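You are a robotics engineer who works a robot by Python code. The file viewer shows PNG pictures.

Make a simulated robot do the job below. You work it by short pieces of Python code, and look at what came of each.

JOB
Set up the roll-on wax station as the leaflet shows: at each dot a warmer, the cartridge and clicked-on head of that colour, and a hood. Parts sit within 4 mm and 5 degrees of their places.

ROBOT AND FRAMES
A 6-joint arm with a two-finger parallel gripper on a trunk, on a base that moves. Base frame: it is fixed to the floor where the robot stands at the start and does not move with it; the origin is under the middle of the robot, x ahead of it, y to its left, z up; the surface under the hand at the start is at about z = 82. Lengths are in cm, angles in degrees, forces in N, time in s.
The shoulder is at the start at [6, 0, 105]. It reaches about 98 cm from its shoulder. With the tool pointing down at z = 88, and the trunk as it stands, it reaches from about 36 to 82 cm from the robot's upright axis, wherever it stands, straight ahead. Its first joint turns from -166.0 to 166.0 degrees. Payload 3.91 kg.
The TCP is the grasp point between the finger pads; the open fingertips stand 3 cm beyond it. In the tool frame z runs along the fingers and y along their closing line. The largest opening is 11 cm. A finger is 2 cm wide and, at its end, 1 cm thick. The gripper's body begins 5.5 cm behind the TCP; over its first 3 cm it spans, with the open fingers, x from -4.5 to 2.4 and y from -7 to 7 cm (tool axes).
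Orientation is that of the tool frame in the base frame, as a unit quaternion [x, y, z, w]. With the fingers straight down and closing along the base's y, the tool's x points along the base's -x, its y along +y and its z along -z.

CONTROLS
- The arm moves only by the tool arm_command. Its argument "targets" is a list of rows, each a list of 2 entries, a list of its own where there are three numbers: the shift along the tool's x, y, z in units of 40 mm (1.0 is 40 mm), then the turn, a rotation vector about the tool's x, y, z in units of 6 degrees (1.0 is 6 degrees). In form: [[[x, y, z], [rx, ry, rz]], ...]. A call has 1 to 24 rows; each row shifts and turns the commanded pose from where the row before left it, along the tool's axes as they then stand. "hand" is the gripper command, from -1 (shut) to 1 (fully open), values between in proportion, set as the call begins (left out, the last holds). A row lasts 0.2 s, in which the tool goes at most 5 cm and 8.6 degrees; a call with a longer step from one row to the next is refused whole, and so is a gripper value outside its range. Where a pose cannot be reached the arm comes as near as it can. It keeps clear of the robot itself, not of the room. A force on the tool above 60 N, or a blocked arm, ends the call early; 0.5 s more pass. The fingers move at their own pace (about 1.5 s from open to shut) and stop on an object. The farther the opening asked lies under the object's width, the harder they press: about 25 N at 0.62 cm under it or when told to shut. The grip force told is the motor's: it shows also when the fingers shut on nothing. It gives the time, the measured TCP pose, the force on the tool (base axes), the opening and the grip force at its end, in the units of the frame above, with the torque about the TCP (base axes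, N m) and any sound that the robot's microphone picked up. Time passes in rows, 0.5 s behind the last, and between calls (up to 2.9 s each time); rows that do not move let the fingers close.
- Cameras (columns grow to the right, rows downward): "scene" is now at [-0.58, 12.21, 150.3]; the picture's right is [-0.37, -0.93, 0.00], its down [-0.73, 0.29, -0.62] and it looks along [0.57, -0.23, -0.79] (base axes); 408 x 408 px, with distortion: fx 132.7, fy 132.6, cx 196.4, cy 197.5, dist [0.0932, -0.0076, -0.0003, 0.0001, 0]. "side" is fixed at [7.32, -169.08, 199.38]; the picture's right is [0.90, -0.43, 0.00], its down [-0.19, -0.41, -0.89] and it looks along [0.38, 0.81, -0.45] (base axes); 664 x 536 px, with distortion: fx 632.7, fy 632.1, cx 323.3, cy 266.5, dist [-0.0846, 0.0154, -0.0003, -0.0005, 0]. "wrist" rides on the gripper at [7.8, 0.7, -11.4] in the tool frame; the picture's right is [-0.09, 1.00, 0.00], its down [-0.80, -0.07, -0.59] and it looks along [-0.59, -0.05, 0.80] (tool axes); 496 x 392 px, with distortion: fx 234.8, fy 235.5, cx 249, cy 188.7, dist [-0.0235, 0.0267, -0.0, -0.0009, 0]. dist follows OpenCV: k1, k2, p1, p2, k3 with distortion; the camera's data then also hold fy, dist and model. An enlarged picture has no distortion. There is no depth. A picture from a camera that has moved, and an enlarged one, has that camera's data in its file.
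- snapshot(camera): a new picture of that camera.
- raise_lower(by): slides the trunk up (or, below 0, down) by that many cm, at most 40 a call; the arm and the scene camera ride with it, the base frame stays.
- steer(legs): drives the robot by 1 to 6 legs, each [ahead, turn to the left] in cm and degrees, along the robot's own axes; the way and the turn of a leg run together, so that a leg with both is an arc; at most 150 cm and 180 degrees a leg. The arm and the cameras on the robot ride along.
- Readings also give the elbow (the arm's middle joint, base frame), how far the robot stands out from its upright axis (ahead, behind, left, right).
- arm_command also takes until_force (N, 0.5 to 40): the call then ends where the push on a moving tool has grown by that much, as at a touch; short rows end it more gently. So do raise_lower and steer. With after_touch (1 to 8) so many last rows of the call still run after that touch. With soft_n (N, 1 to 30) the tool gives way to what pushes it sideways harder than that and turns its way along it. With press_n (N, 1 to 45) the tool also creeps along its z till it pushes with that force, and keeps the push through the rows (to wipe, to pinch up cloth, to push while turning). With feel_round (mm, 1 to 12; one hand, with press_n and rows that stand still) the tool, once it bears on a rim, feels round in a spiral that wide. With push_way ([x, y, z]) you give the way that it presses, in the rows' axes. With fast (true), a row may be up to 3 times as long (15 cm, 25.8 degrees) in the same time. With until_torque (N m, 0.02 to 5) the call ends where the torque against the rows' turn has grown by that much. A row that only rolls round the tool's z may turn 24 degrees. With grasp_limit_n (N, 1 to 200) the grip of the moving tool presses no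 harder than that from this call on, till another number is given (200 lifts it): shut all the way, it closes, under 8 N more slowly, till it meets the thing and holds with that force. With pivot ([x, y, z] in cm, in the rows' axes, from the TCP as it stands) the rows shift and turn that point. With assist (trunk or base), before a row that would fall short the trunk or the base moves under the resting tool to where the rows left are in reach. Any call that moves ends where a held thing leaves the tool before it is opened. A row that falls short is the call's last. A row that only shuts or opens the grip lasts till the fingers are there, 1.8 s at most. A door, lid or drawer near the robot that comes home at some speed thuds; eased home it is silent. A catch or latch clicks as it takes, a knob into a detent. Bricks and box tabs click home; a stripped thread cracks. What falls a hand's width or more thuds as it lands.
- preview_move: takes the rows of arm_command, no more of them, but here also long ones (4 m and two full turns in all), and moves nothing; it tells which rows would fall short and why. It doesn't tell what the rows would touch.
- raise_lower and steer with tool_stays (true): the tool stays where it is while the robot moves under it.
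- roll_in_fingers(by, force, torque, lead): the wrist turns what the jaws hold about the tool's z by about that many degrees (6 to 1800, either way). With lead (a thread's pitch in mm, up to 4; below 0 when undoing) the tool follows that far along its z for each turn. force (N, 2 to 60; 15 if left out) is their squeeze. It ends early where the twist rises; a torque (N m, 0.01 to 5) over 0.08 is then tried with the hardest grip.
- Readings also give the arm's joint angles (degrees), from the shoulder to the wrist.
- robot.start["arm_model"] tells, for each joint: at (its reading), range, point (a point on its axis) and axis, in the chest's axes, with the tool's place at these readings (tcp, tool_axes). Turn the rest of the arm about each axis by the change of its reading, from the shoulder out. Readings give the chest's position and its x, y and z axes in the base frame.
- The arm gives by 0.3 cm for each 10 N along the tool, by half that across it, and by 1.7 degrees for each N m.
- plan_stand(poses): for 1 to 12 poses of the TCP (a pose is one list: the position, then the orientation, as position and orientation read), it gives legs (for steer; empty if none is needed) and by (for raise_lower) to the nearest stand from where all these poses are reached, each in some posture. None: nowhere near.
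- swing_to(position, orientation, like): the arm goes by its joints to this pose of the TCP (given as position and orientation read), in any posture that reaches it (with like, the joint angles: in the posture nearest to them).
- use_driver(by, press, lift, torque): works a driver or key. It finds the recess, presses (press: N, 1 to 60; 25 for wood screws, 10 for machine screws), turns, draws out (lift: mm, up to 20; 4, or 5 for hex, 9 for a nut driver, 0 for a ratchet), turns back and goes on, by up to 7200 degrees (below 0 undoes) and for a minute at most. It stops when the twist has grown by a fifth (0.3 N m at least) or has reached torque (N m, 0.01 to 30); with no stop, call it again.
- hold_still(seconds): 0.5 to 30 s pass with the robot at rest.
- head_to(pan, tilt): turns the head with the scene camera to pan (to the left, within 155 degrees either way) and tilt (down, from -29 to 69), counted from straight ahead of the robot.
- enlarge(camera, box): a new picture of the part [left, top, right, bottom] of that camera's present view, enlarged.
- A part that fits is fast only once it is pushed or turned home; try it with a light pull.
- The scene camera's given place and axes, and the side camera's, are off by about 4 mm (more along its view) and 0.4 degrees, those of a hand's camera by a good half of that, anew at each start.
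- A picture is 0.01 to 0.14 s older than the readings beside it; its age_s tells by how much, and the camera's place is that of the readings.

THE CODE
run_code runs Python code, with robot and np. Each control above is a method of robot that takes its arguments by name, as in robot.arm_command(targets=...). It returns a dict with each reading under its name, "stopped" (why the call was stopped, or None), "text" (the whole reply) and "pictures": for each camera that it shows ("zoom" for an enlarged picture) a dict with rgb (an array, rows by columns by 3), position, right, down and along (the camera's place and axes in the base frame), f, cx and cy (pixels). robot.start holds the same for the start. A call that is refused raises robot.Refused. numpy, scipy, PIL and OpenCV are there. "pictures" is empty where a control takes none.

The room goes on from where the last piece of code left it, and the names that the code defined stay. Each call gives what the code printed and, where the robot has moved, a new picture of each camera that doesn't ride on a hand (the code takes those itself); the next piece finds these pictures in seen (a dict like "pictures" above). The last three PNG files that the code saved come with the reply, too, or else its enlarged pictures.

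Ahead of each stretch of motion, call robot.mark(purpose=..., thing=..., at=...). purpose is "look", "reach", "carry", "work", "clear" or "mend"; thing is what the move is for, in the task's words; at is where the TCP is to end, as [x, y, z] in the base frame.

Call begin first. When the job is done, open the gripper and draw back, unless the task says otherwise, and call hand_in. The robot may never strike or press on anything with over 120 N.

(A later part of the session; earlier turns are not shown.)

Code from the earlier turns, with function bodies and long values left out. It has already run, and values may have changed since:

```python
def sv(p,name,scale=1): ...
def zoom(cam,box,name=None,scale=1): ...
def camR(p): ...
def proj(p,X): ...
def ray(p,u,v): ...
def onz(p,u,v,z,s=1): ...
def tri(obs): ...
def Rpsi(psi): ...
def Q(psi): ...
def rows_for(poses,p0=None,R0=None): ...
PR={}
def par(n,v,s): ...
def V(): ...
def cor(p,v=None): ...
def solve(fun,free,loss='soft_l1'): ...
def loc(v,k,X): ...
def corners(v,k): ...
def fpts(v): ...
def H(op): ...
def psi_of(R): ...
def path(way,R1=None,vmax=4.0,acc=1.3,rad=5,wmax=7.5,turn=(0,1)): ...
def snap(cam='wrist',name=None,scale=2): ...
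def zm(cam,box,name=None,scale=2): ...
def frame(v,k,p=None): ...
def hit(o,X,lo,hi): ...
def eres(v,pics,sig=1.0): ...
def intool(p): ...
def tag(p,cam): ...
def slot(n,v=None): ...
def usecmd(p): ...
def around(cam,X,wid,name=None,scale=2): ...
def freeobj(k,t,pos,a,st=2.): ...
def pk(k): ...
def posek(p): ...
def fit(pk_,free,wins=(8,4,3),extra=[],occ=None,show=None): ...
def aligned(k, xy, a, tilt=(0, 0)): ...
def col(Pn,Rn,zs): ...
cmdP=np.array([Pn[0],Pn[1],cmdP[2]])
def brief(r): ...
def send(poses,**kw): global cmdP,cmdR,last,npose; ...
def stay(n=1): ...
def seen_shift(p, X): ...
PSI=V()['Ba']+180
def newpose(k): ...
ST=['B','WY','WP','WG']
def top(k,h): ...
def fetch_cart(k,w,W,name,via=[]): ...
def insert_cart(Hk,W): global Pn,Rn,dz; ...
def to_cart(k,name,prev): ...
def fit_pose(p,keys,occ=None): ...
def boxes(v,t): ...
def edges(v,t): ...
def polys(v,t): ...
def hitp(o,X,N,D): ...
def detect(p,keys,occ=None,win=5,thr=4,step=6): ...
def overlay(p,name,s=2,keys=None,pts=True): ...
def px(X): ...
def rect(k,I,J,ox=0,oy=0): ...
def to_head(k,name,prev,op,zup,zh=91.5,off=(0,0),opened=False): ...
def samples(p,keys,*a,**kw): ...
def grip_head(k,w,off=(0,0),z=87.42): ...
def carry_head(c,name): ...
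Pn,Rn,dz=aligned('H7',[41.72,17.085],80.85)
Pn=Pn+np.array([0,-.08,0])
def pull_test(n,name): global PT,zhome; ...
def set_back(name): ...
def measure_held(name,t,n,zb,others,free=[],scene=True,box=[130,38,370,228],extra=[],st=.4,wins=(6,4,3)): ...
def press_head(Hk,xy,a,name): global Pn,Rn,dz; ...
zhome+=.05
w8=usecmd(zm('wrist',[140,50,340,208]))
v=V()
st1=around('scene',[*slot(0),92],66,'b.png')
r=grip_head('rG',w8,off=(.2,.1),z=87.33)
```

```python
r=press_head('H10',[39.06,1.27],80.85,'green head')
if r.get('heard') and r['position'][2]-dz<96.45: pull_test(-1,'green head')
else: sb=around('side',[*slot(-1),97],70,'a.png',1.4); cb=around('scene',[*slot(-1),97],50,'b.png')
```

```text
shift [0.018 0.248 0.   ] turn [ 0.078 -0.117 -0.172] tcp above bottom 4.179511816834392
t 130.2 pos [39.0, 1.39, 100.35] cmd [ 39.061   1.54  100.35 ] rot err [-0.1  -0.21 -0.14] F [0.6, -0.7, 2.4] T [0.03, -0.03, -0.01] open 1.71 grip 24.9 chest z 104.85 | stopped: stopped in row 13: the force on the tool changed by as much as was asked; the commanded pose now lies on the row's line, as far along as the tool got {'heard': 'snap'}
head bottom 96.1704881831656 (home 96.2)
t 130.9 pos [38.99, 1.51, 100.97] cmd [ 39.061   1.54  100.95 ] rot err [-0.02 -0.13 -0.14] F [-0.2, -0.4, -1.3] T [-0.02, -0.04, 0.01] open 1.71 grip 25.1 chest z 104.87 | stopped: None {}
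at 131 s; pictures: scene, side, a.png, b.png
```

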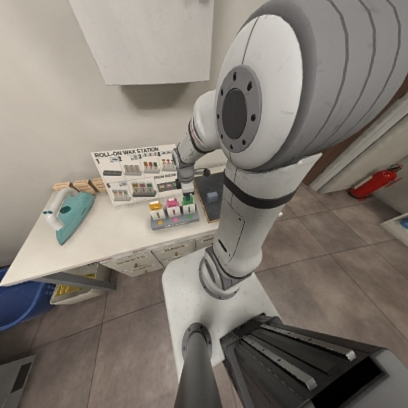

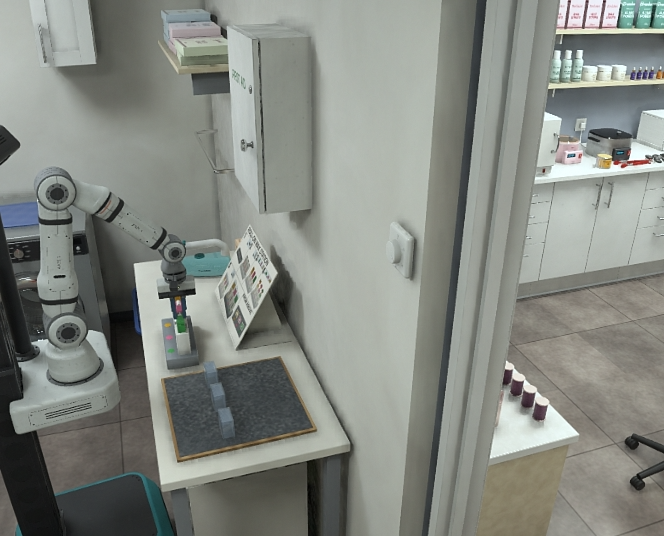

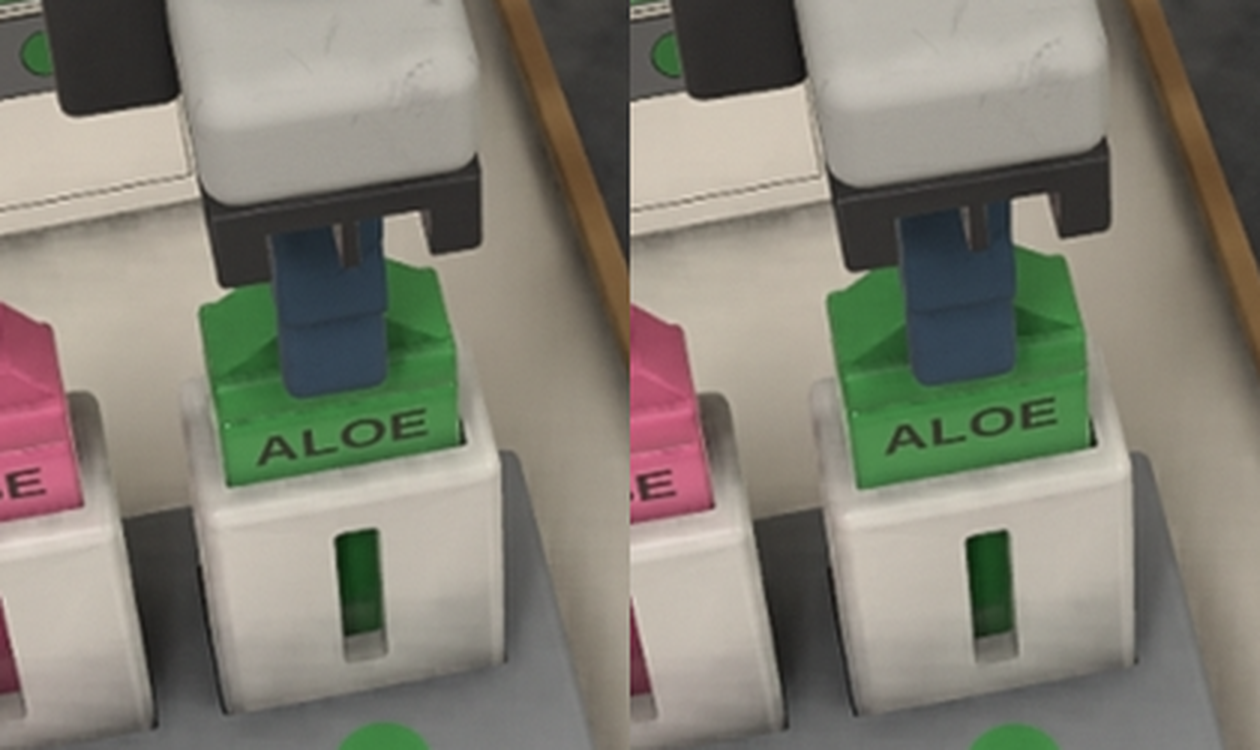

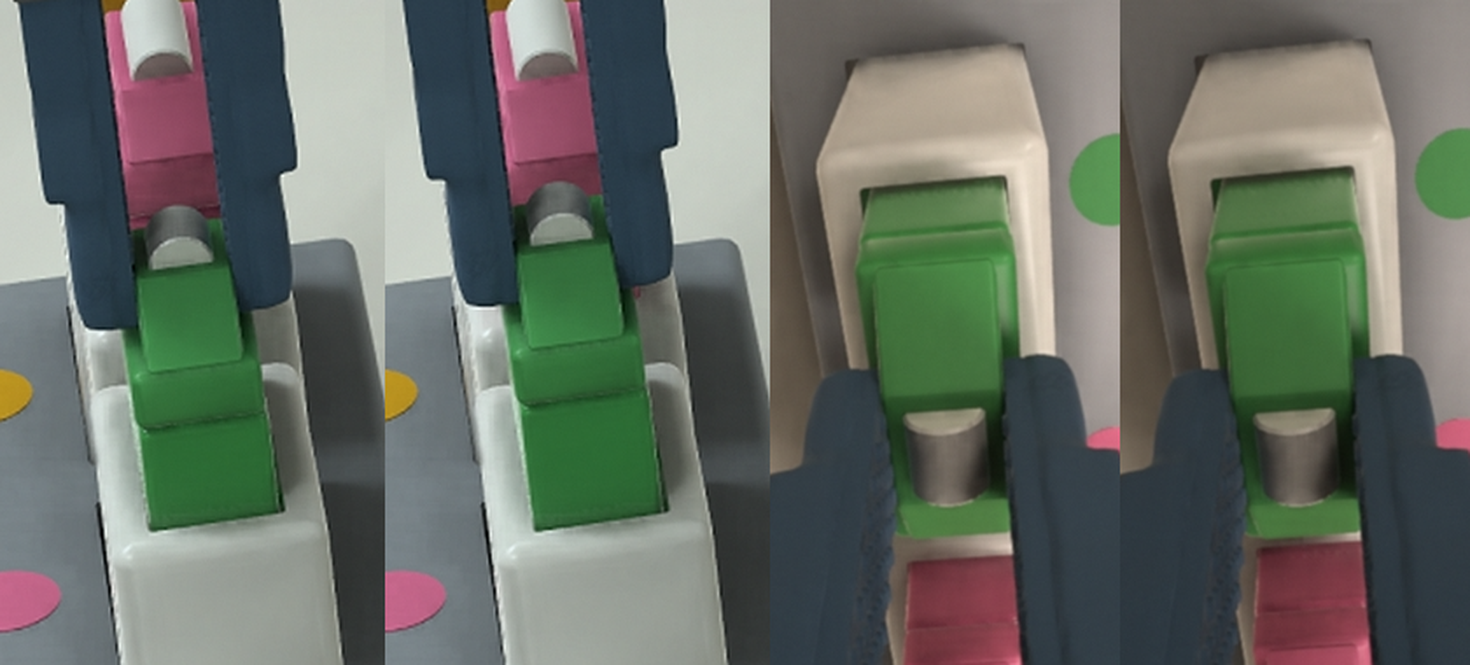

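```python
zhome+=.05
set_back('green head')
def to_hood(k,prev,zup=105):
    v=V()
    robot.mark(purpose='clear',thing=prev,at=[cmdP[0],cmdP[1],zup])
    send(stay(),hand=H(5.6))
    xy=[v[k+'x']+.18,v[k+'y']+.15]
    ps=path([[cmdP[0],cmdP[1],zup],[cmdP[0]*.5+xy[0]*.5,-6,zup],[*xy,98.5],[*xy,93.8]],Rpsi(v[k+'a']+180),rad=3,turn=(.15,.9))
    pv=robot.preview_move(targets=rows_for(ps))['text']; assert 'every row' in pv,pv
    robot.mark(purpose='reach',thing='hood',at=[*xy,89.3])
    send(ps)
    w=usecmd(zm('wrist',[140,50,340,208]))
    fit_pose(w,[k]); print(seen_shift(w,[v[k+'x'],v[k+'y'],88])); overlay(w,'a.png'); return w
w9=to_hood('h1','green head')
st1=around('scene',[*slot(0),94],60); st2=around('side',[*slot(0),94],111,'c.png',1.4)
freeobj('RG','rG',[39.05,1.3,96.2],80.85,.4); par('RGz',96.2,.03); ST.append('RG')
fit([(st1,ST)],sum([pk(k) for k in ('RY','RP','RG','WY','WP','WG')],[]),wins=(3,3),show=[k+c for k in ('RY','RP','RG','WY','WP','WG') for c in 'xya']); overlay(st1,'b.png',2.4)
```

```text
t 131.5 pos [39.21, 1.42, 100.28] cmd [ 39.061   1.54  100.35 ] rot err [-0.02 -0.13 -0.14] F [0.1, -0.8, 2.6] T [0.02, 0.01, 0.01] open 1.71 grip 24.8 chest z 104.88 | stopped: None {}
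t 132.5 pos [39.09, 1.52, 100.26] cmd [ 39.061   1.54  100.35 ] rot err [-0.02 -0.13 -0.14] F [0.1, -0.1, -1.1] T [-0.01, 0.03, 0.0] open 5.58 grip 0.1 chest z 104.87 | stopped: None {'mean force': [0.19, 0.04, 0.3]}
t 134.9 pos [43.43, -15.37, 93.66] cmd [ 43.326 -15.089  93.8  ] rot err [-0.15  0.17 -0.12] F [0.0, -0.6, -0.2] T [-0.01, 0.01, 0.02] open 5.58 grip 0.0 chest z 104.87 | stopped: None {}
score 62.5 of 68 {'p62t0': 0.04, 'p62t1': -0.25, 'p62t2': -0.1, 'p62r0': 0.24, 'p62r1': 0.0, 'p62r2': 0.09}
[ 43.259 -14.925  88.096]
n [248] med [0.33]
{'RYx': (41.65, 0.03), 'RYy': (17.14, 0.02), 'RYa': (80.79, 0.67), 'RPx': (40.51, 0.03), 'RPy': (9.13, 0.02), 'RPa': (81.41, 0.73), 'RGx': (39.02, 0.03), 'RGy': (1.32, 0.02), 'RGa': (80.82, 0.65), 'WYx': (41.72, 0.12), 'WYy': (17.15, 0.03), 'WYa': (81.05, 0.46), 'WPx': (40.5, 0.19), 'WPy': (9.18, 0.03), 'WPa': (81.08, 0.45), 'WGx': (39.08, 0.17), 'WGy': (1.27, 0.06), 'WGa': (80.69, 0.45)}
at 135 s; pictures: scene, side, a.png, c.png, b.png
```

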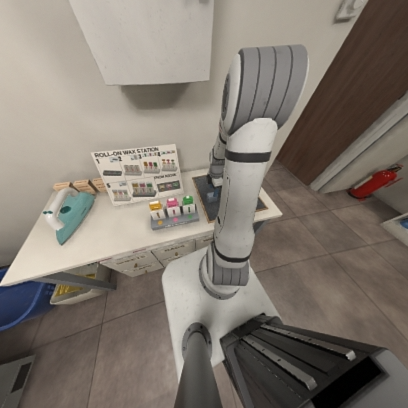

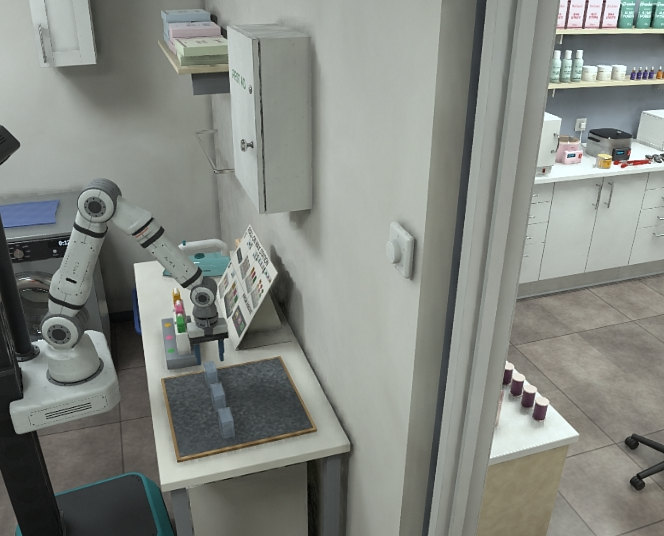

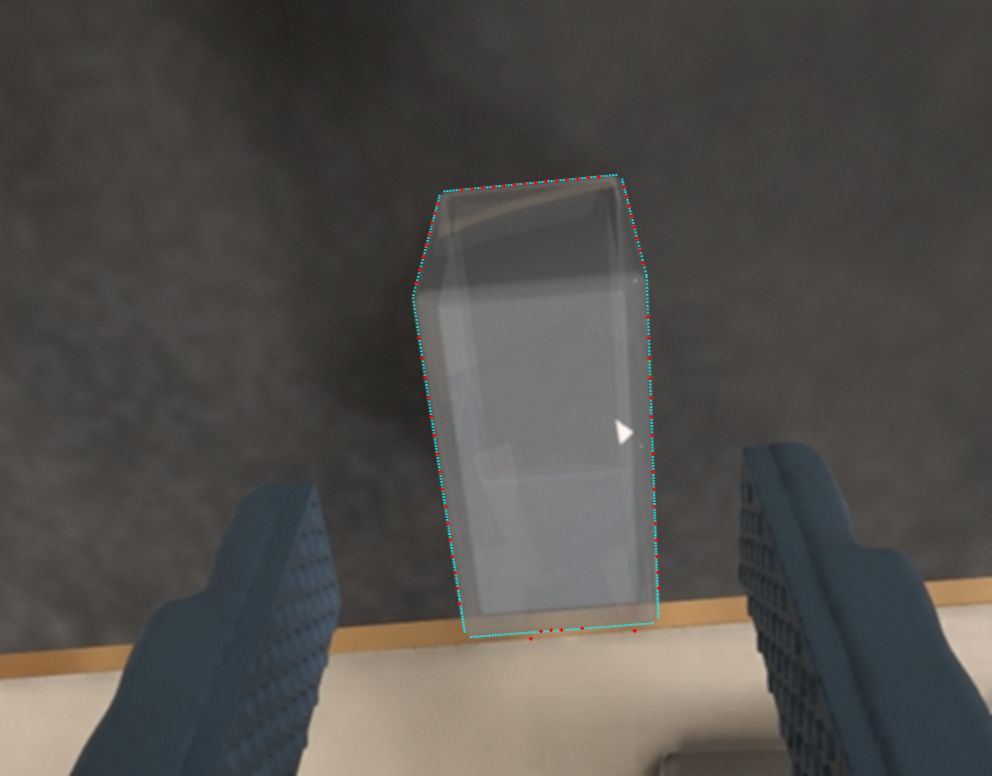

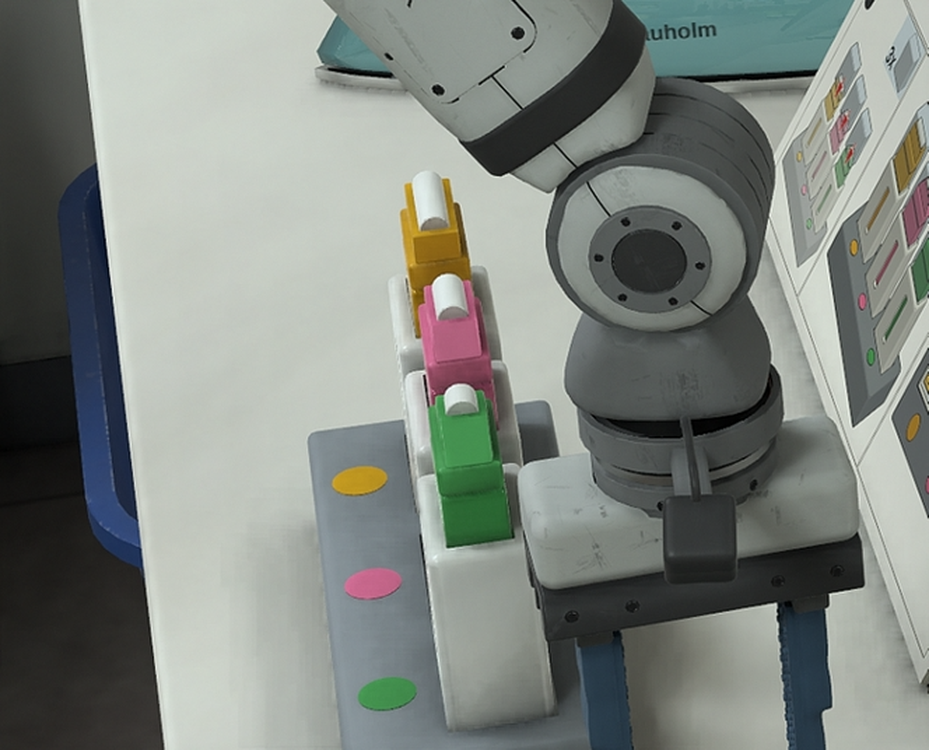

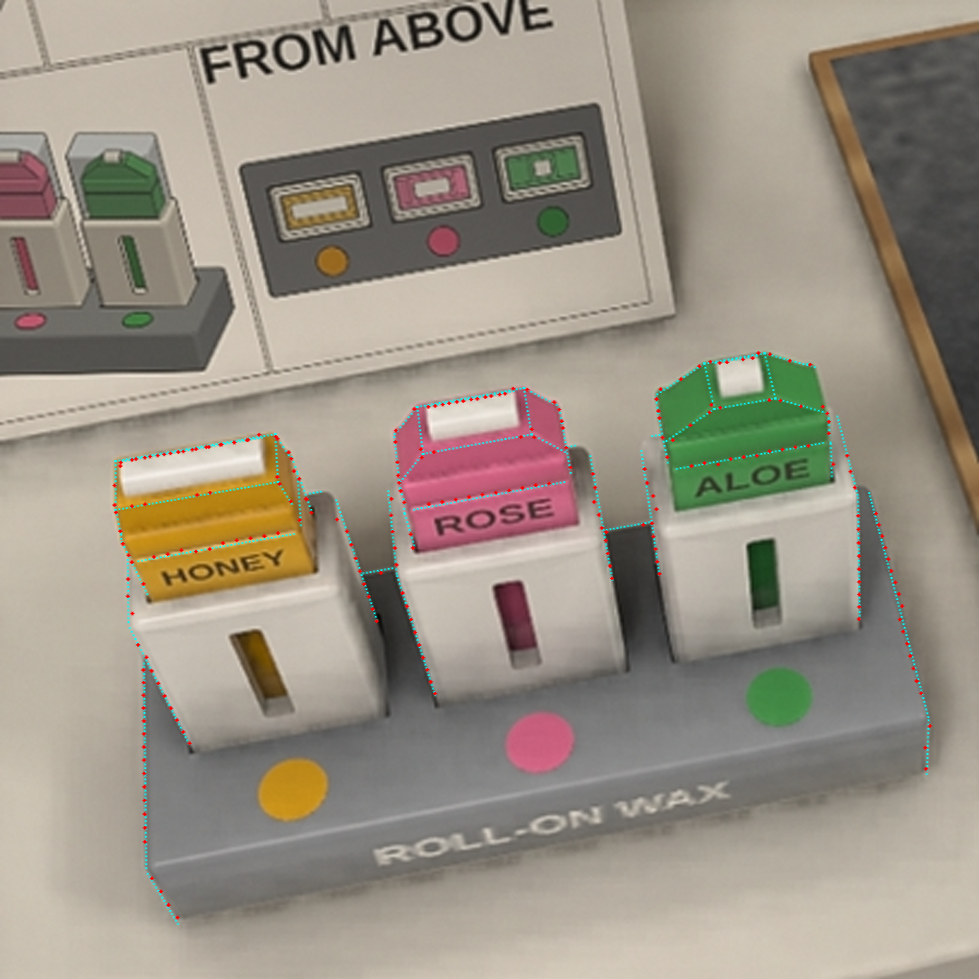

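```python
def fetch_hood(k,w,c):
    v=V(); g=seen_shift(w,[v[k+'x'],v[k+'y'],88]); g[2]=89.3; print('grip at',g)
    send(path([g],vmax=2.0,acc=1.0))
    r=send(stay(),hand=-1,grasp_limit_n=14)
    assert 3.1<r['opening']<3.4
    t=[v['R'+c+'x'],v['R'+c+'y']]
    ps=path([[cmdP[0],cmdP[1],cmdP[2]+9],[(cmdP[0]+t[0])/2,-11,107.5],[*t,107.5],[*t,106]],Rpsi(PSI),rad=4,turn=(.25,.9))
    pv=robot.preview_move(targets=rows_for(ps))['text']; assert 'every row' in pv,pv
    robot.mark(purpose='carry',thing='hood',at=[*t,100.3])
    send(ps)
fetch_hood('h1',w9,'Y')
ST=['B','WY','WP','WG','RY','RP','RG','CY','CP','CG']
for c in 'YPG':
    for a in 'xy': PR['C'+c+a][0]=PR['R'+c+a][0]
    PR['C'+c+'u'][0]=PR['C'+c+'v'][0]=0
m11=measure_held('H11','h',1,99.93,ST,free=['RY'],box=[130,20,370,210],extra=[st1],wins=(8,5,4,3))
```

```text
grip at [ 43.259 -14.925  89.3  ]
t 136.2 pos [43.32, -15.01, 89.13] cmd [ 43.259 -14.925  89.3  ] rot err [-0.15  0.17 -0.12] F [0.2, -0.1, -0.6] T [-0.01, 0.02, 0.03] open 5.58 grip 0.1 chest z 104.87 | stopped: None {}
t 137.8 pos [43.27, -15.01, 89.12] cmd [ 43.259 -14.925  89.3  ] rot err [-0.15  0.17 -0.12] F [0.1, 1.3, 0.7] T [0.0, 0.02, -0.01] open 3.3 grip 12.4 chest z 104.87 | stopped: None {'mean force': [0.19, -0.01, -0.02]}
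t 141.3 pos [41.67, 16.97, 105.8] cmd [ 41.654  17.137 106.   ] rot err [0.17 0.15 0.1 ] F [0.7, -0.5, 0.2] T [0.0, -0.01, -0.02] open 3.3 grip 12.4 chest z 104.87 | stopped: None {}
n [158, 215, 195] med [0.29, 0.65, 0.25]
{'H11x': (41.54, 0.01), 'H11y': (16.91, 0.01), 'H11z': (100.02, 0.01), 'H11a': (80.8, 0.19), 'H11u': (0.25, 0.23), 'H11v': (0.23, 0.15)}
n [161, 221, 192] med [0.26, 0.48, 0.23, 0.36]
{'H11x': (41.54, 0.01), 'H11y': (16.91, 0.01), 'H11z': (100.02, 0.01), 'H11a': (80.81, 0.18), 'H11u': (0.27, 0.23), 'H11v': (0.26, 0.15), 'p65t0': (0.11, 0.02), 'p65t1': (-0.18, 0.04), 'p65t2': (-0.02, 0.03), 'p65r0': (-0.07, 0.09), 'p65r1': (0.1, 0.06), 'p65r2': (0.05, 0.08), 'RYx': (41.72, 0.01), 'RYy': (17.13, 0.01), 'RYz': (96.18, 0.02), 'RYa': (81.01, 0.28), 'RYu': (-0.15, 0.28), 'RYv': (-0.01, 0.31)}
at 141 s; pictures: scene, side, a.png, b.png, c.png
```

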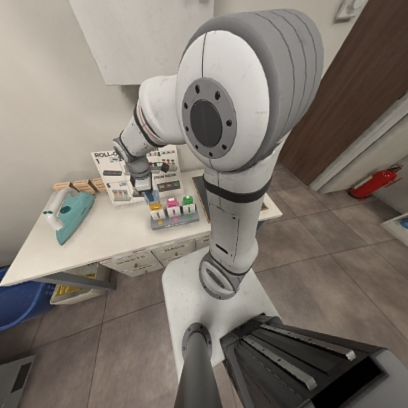

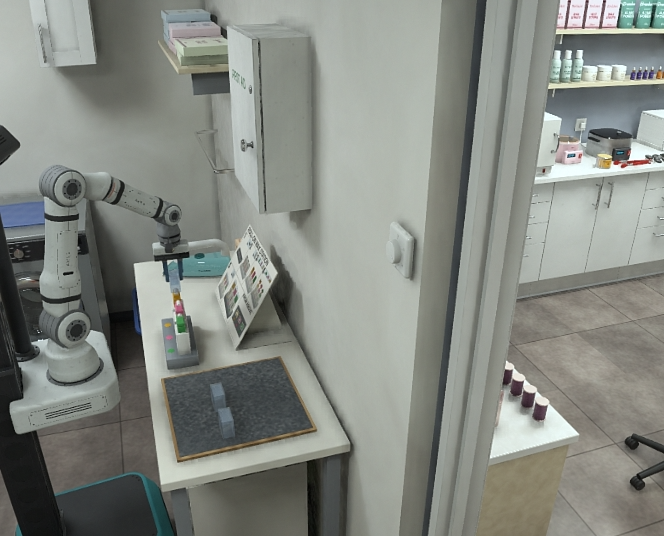

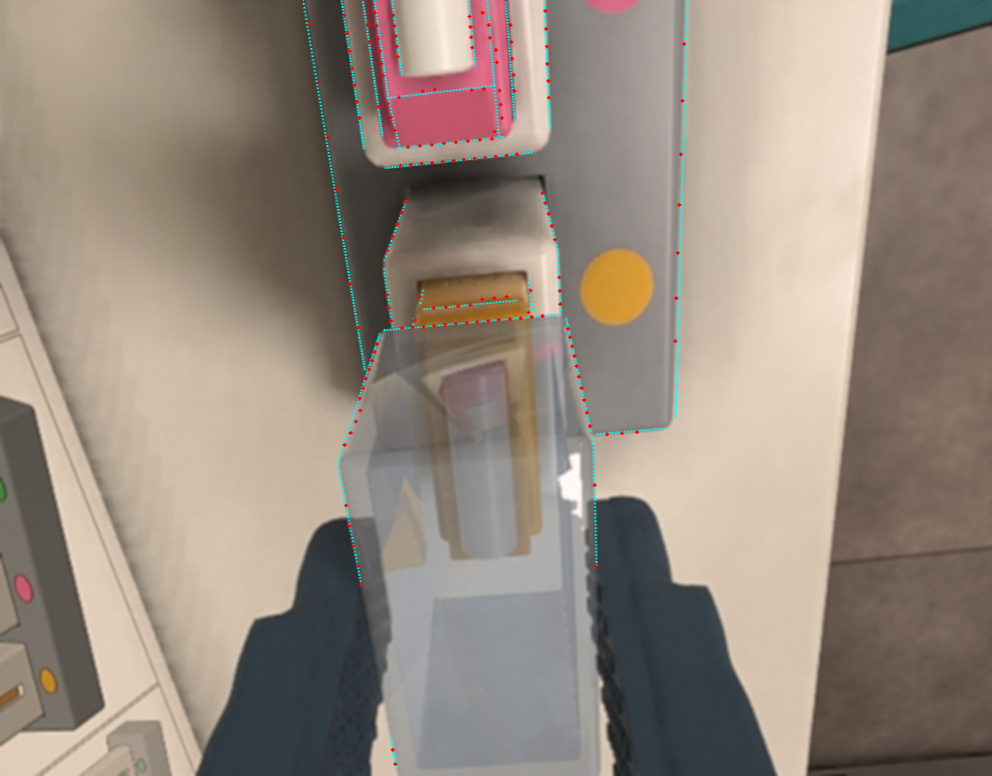

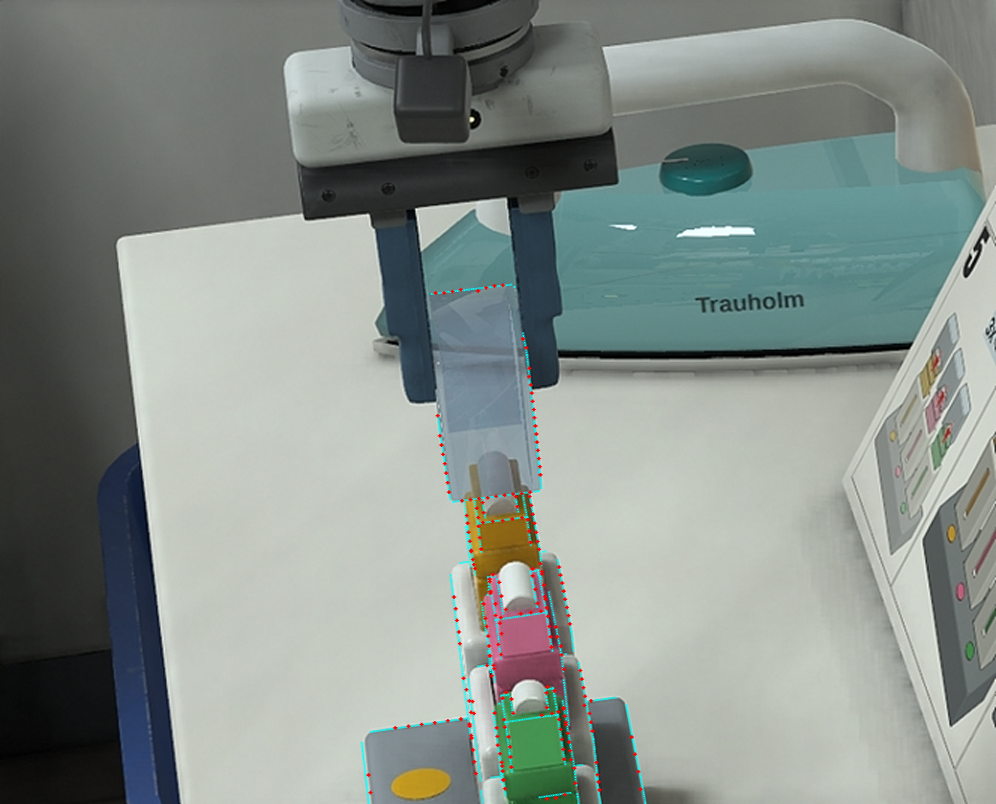

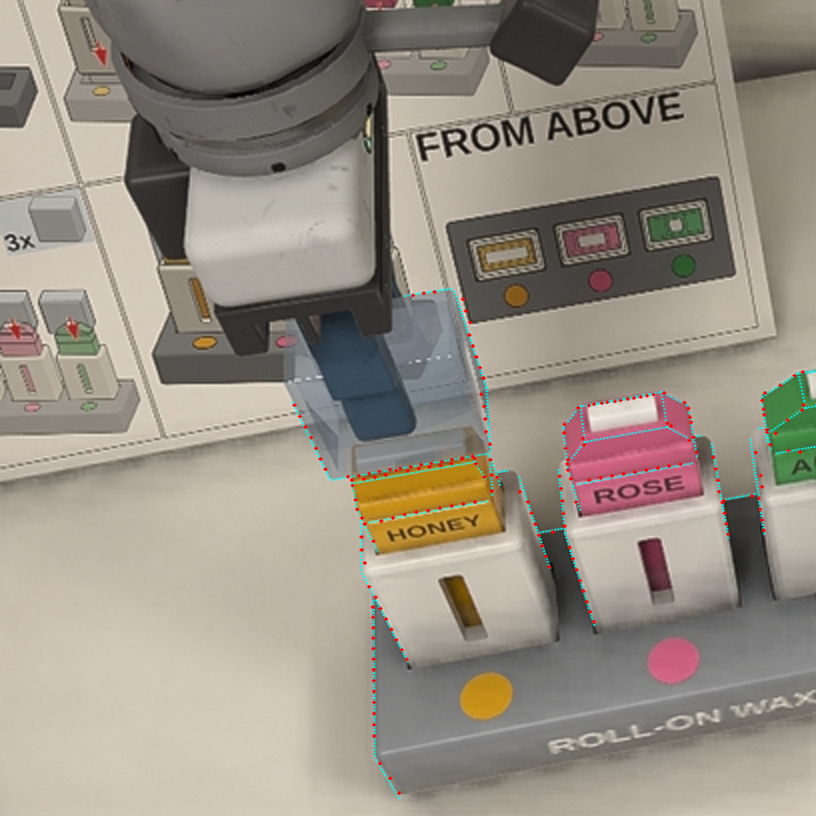

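```python
def lower_hood(Hk,xy,a):
    global Pn,Rn,dz
    PR[Hk+'u'][0]*=.6; PR[Hk+'v'][0]*=.6
    Pn,Rn,dz=aligned(Hk,xy,a)
    r=send(col(Pn,Rn,np.array([99.4,98.7,98.0,97.4,96.7,95.7,94.8,94.4,94.1,93.85,93.65])+dz),until_force=4)
    zb=r['position'][2]-dz; print('hood bottom',zb,'(rim 94.15)'); return zb
zb=lower_hood('H11',[41.71,17.10],80.9)
sb=around('side',[*slot(1),97],80,'a.png',1.4); cb=around('scene',[*slot(1),97],50,'b.png'); w=usecmd(zm('wrist',[130,38,370,228],'c.png'))
```

```text
shift [ 0.158  0.203 -0.   ] turn [-0.162 -0.154  0.088] tcp above bottom 5.981191293988758
t 144.6 pos [41.84, 17.22, 100.07] cmd [ 41.813  17.339 100.071] rot err [ 0.05 -0.24  0.01] F [0.2, 0.2, 1.0] T [0.0, 0.02, -0.01] open 3.3 grip 12.4 chest z 104.87 | stopped: stopped in row 11: the force on the tool changed by as much as was asked; the commanded pose now lies on the row's line, as far along as the tool got {}
hood bottom 94.08880870601124 (rim 94.15)
at 145 s; pictures: scene, side, a.png, b.png, c.png
```

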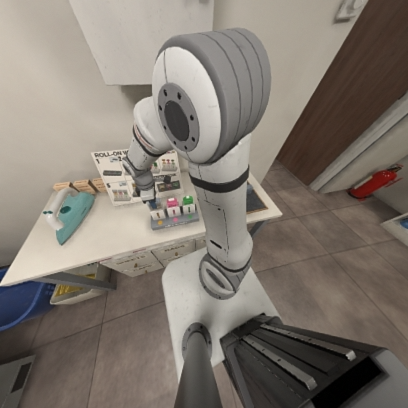

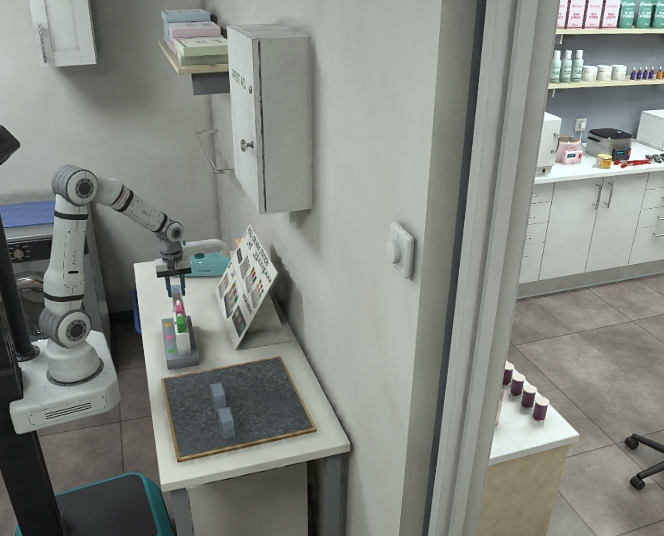

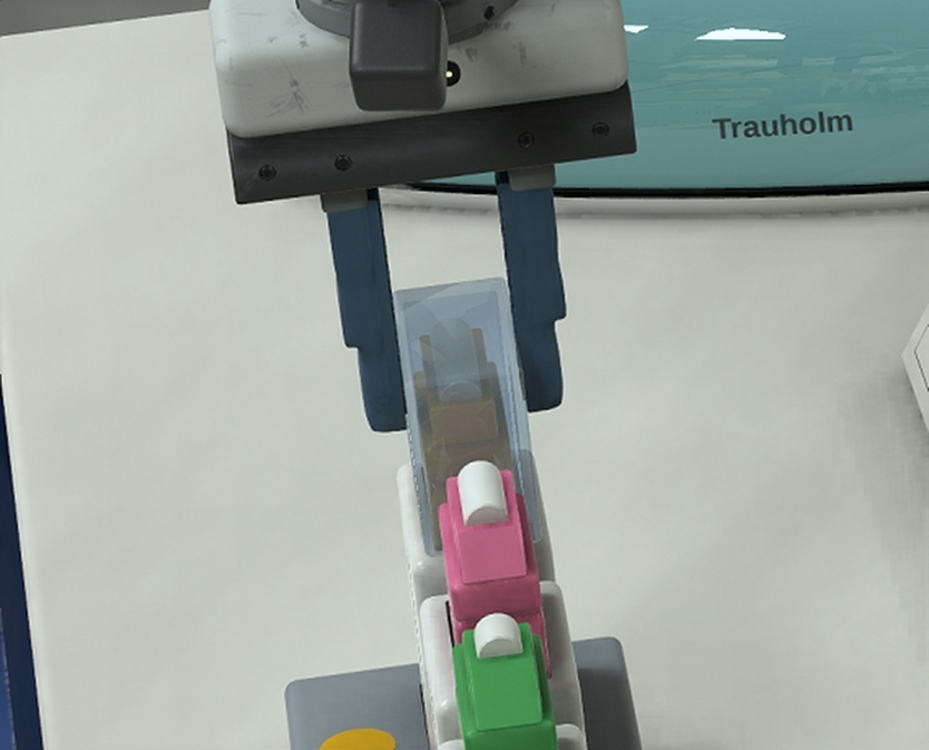

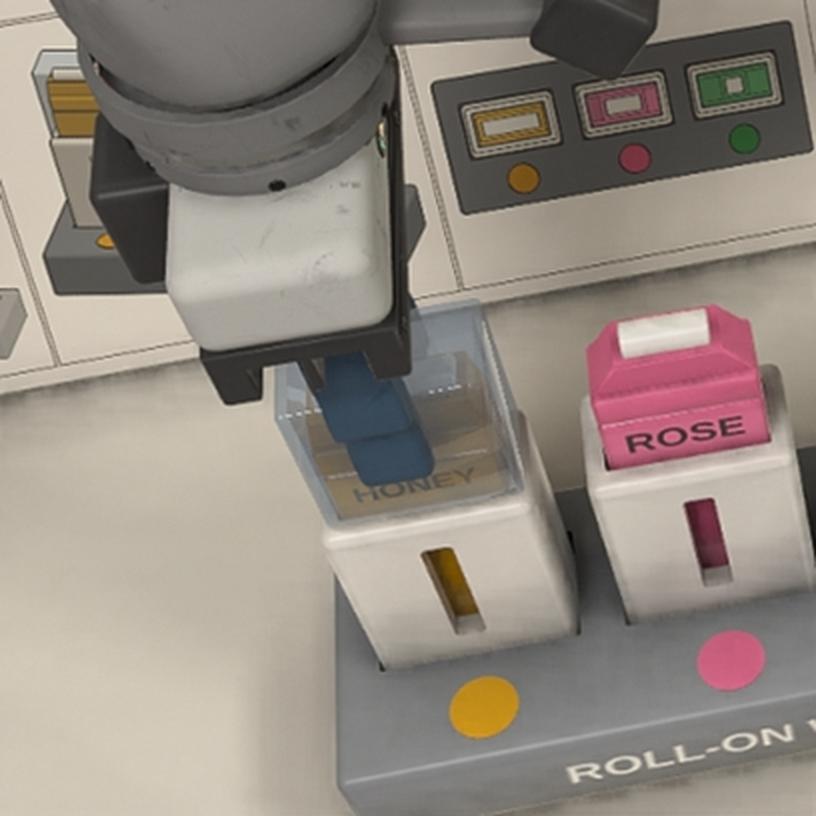

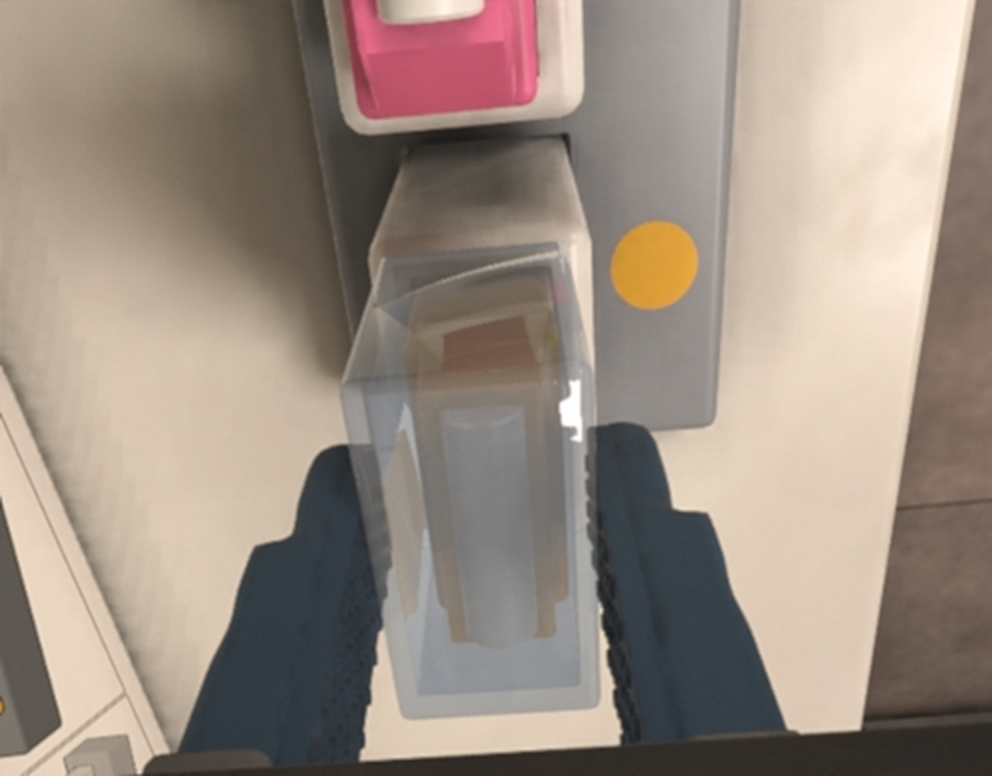

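```python
w10=to_hood('h2','hood')
st1=around('scene',[*slot(0),94],60); st2=around('side',[*slot(0),94],111,'c.png',1.4)
freeobj('KY','h',[41.72,17.13,94.15],80.9,.4); ST=['B','WY','WP','WG','RP','RG','CP','CG','KY']
fit([(st1,ST),(st2,ST)],sum([pk(k) for k in ('KY','RP','RG','WP','WG')],[]),wins=(4,3),show=pk('KY')+pk('RP')+pk('RG')); overlay(st1,'b.png',2.4)
```

```text
t 145.3 pos [41.85, 17.22, 100.04] cmd [ 41.813  17.339 100.071] rot err [ 0.05 -0.24  0.01] F [0.2, 0.2, 0.7] T [0.03, -0.02, 0.01] open 5.56 grip 0.1 chest z 104.87 | stopped: None {'mean force': [-0.04, -0.02, -0.02]}
t 149.2 pos [41.89, -26.72, 93.8] cmd [ 42.058 -26.531  93.8  ] rot err [-0.25 -0.07 -0.22] F [0.7, 0.2, 0.3] T [-0.02, 0.03, -0.02] open 5.56 grip 0.0 chest z 104.87 | stopped: None {}
score 74.2 of 77 {'p68t0': 0.27, 'p68t1': -0.25, 'p68t2': -0.17, 'p68r0': 0.14, 'p68r1': -0.02, 'p68r2': 0.0}
[ 42.201 -26.393  88.039]
n [231, 134] med [0.27, 0.36]
{'KYx': (41.79, 0.01), 'KYy': (17.05, 0.02), 'KYz': (94.14, 0.03), 'KYa': (80.87, 0.3), 'KYu': (0.02, 0.28), 'KYv': (0.2, 0.27), 'RPx': (40.54, 0.01), 'RPy': (9.13, 0.02), 'RPz': (96.2, 0.02), 'RPa': (80.97, 0.35), 'RPu': (-0.18, 0.36), 'RPv': (-0.07, 0.33), 'RGx': (39.04, 0.01), 'RGy': (1.32, 0.02), 'RGz': (96.19, 0.02), 'RGa': (80.83, 0.37), 'RGu': (-0.26, 0.37), 'RGv': (-0.11, 0.32)}
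at 149 s; pictures: scene, side, a.png, c.png, b.png
```

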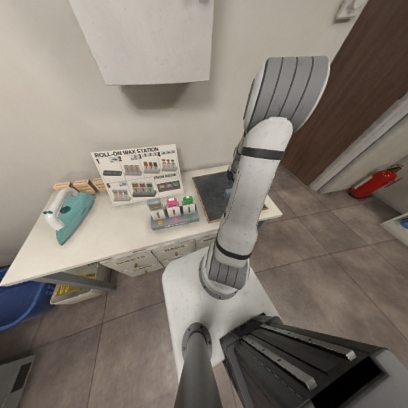

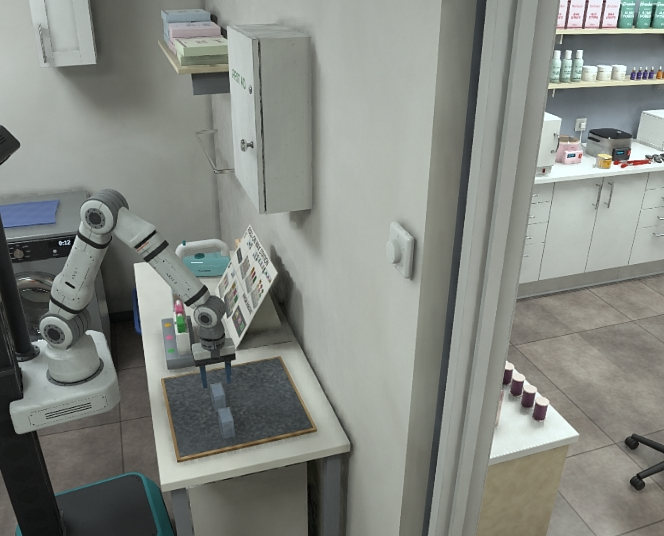

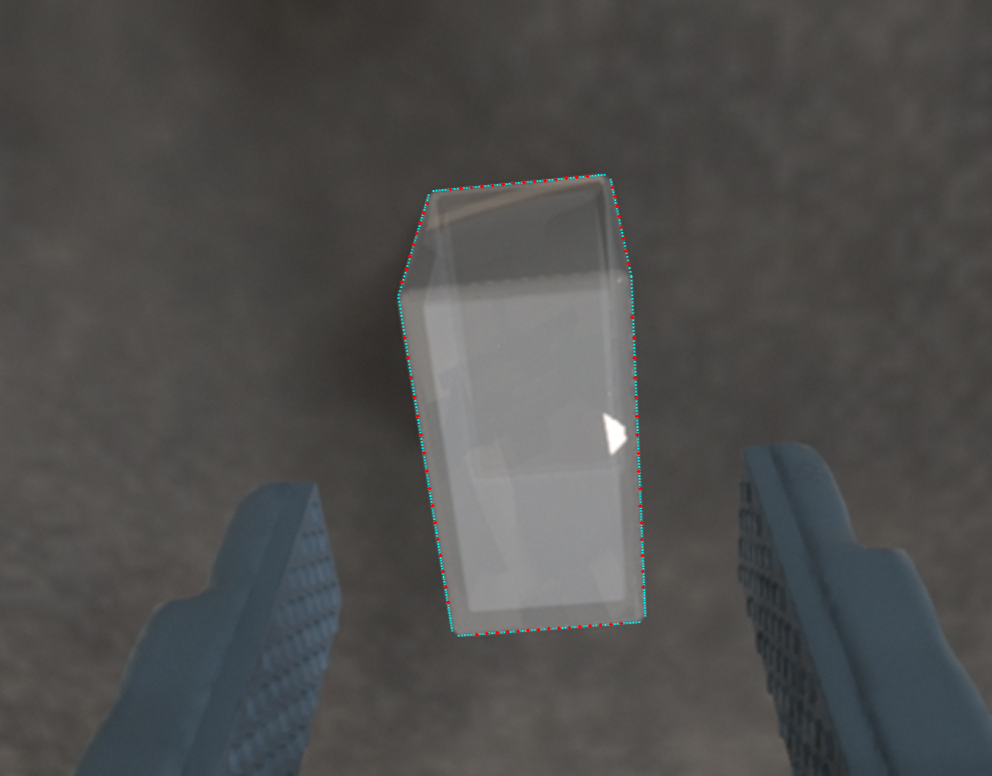

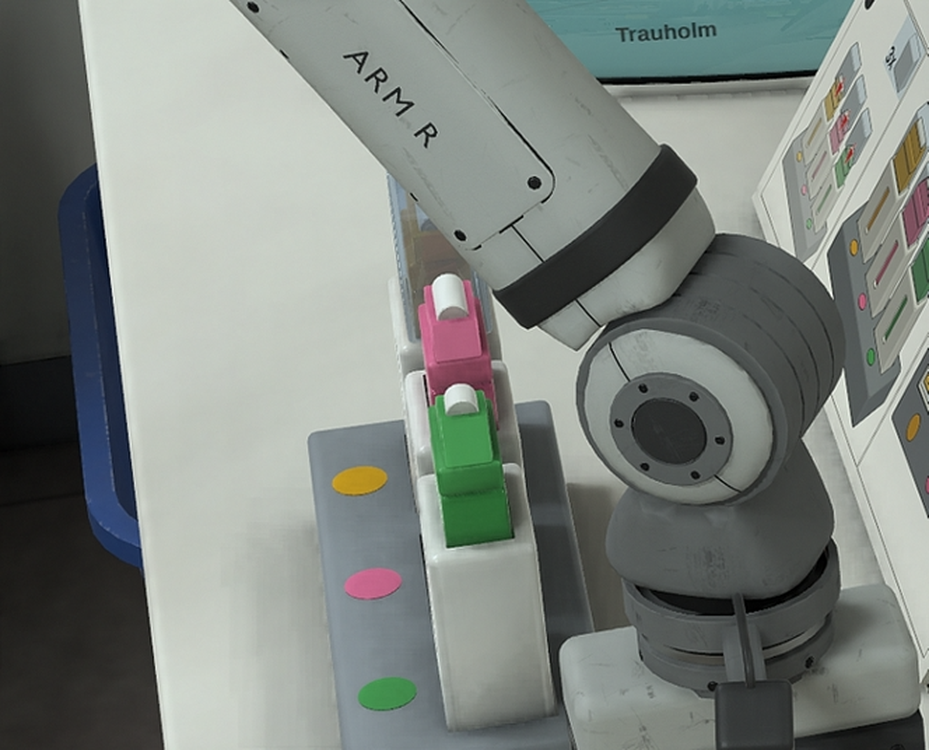

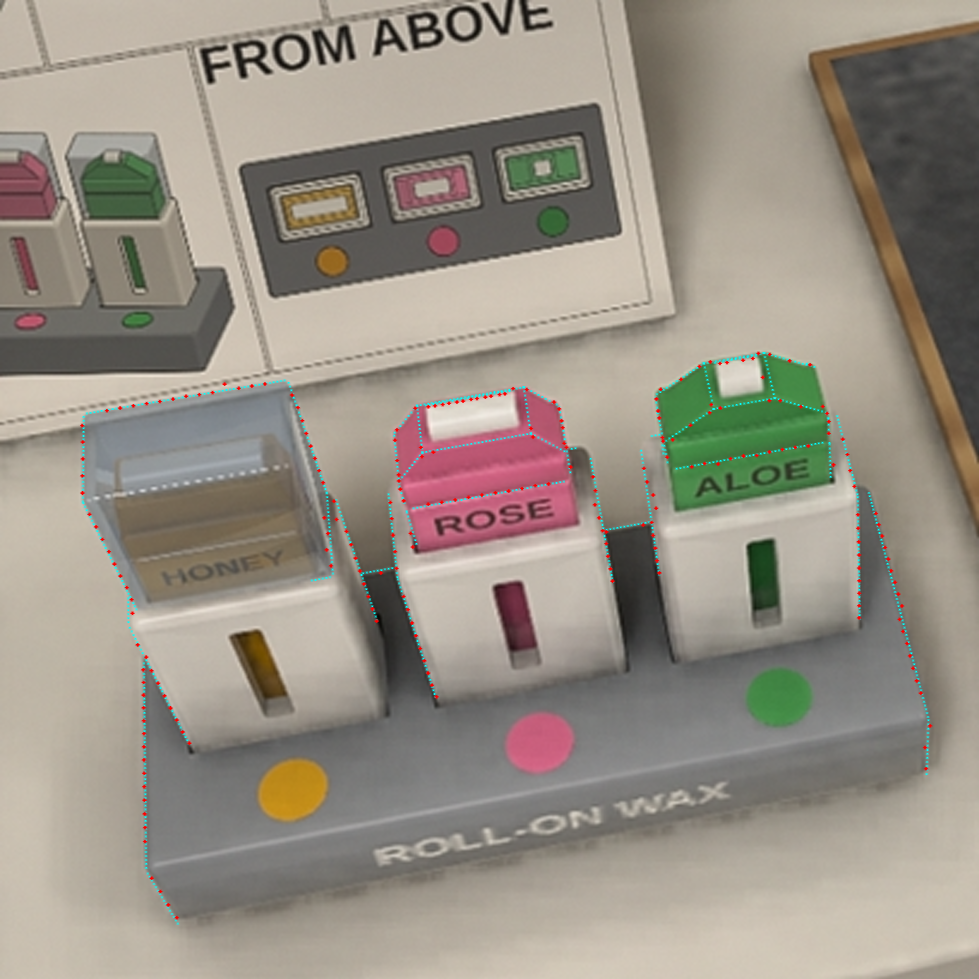

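```python
fetch_hood('h2',w10,'P')
m12=measure_held('H12','h',0,99.93,ST,free=['RP'],box=[130,20,370,210],extra=[st1,st2],wins=(8,5,4,3))
```

```text
grip at [ 42.201 -26.393  89.3  ]
t 150.6 pos [42.21, -26.61, 89.23] cmd [ 42.201 -26.393  89.3  ] rot err [-0.25 -0.07 -0.22] F [-0.3, 0.5, 1.0] T [0.01, 0.03, 0.01] open 5.56 grip 0.2 chest z 104.87 | stopped: None {}
t 152.2 pos [42.24, -26.6, 89.2] cmd [ 42.201 -26.393  89.3  ] rot err [-0.25 -0.07 -0.22] F [-1.4, 0.2, -0.3] T [0.0, 0.0, 0.04] open 3.29 grip 13.1 chest z 104.87 | stopped: None {'mean force': [-0.24, 0.08, 0.13]}
t 155.6 pos [40.47, 9.22, 106.03] cmd [ 40.536   9.131 106.   ] rot err [-0.32  0.03 -0.22] F [0.1, -0.5, -1.2] T [0.0, -0.02, 0.0] open 3.29 grip 12.5 chest z 104.87 | stopped: None {}
n [165, 209, 226] med [0.27, 0.46, 0.26]
{'H12x': (40.37, 0.01), 'H12y': (9.02, 0.01), 'H12z': (100.09, 0.01), 'H12a': (80.92, 0.17), 'H12u': (0.06, 0.2), 'H12v': (0.19, 0.14)}
n [167, 215, 226] med [0.24, 0.43, 0.23, 0.26, 0.37]
{'H12x': (40.37, 0.01), 'H12y': (9.02, 0.01), 'H12z': (100.09, 0.01), 'H12a': (80.9, 0.17), 'H12u': (0.05, 0.2), 'H12v': (0.16, 0.14), 'p71t0': (0.21, 0.02), 'p71t1': (-0.03, 0.04), 'p71t2': (-0.19, 0.03), 'p71r0': (0.08, 0.1), 'p71r1': (0.05, 0.05), 'p71r2': (-0.04, 0.07), 'RPx': (40.53, 0.01), 'RPy': (9.12, 0.01), 'RPz': (96.24, 0.01), 'RPa': (81.03, 0.23), 'RPu': (-0.39, 0.3), 'RPv': (0.31, 0.29)}
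at 156 s; pictures: scene, side, a.png, b.png, c.png
```

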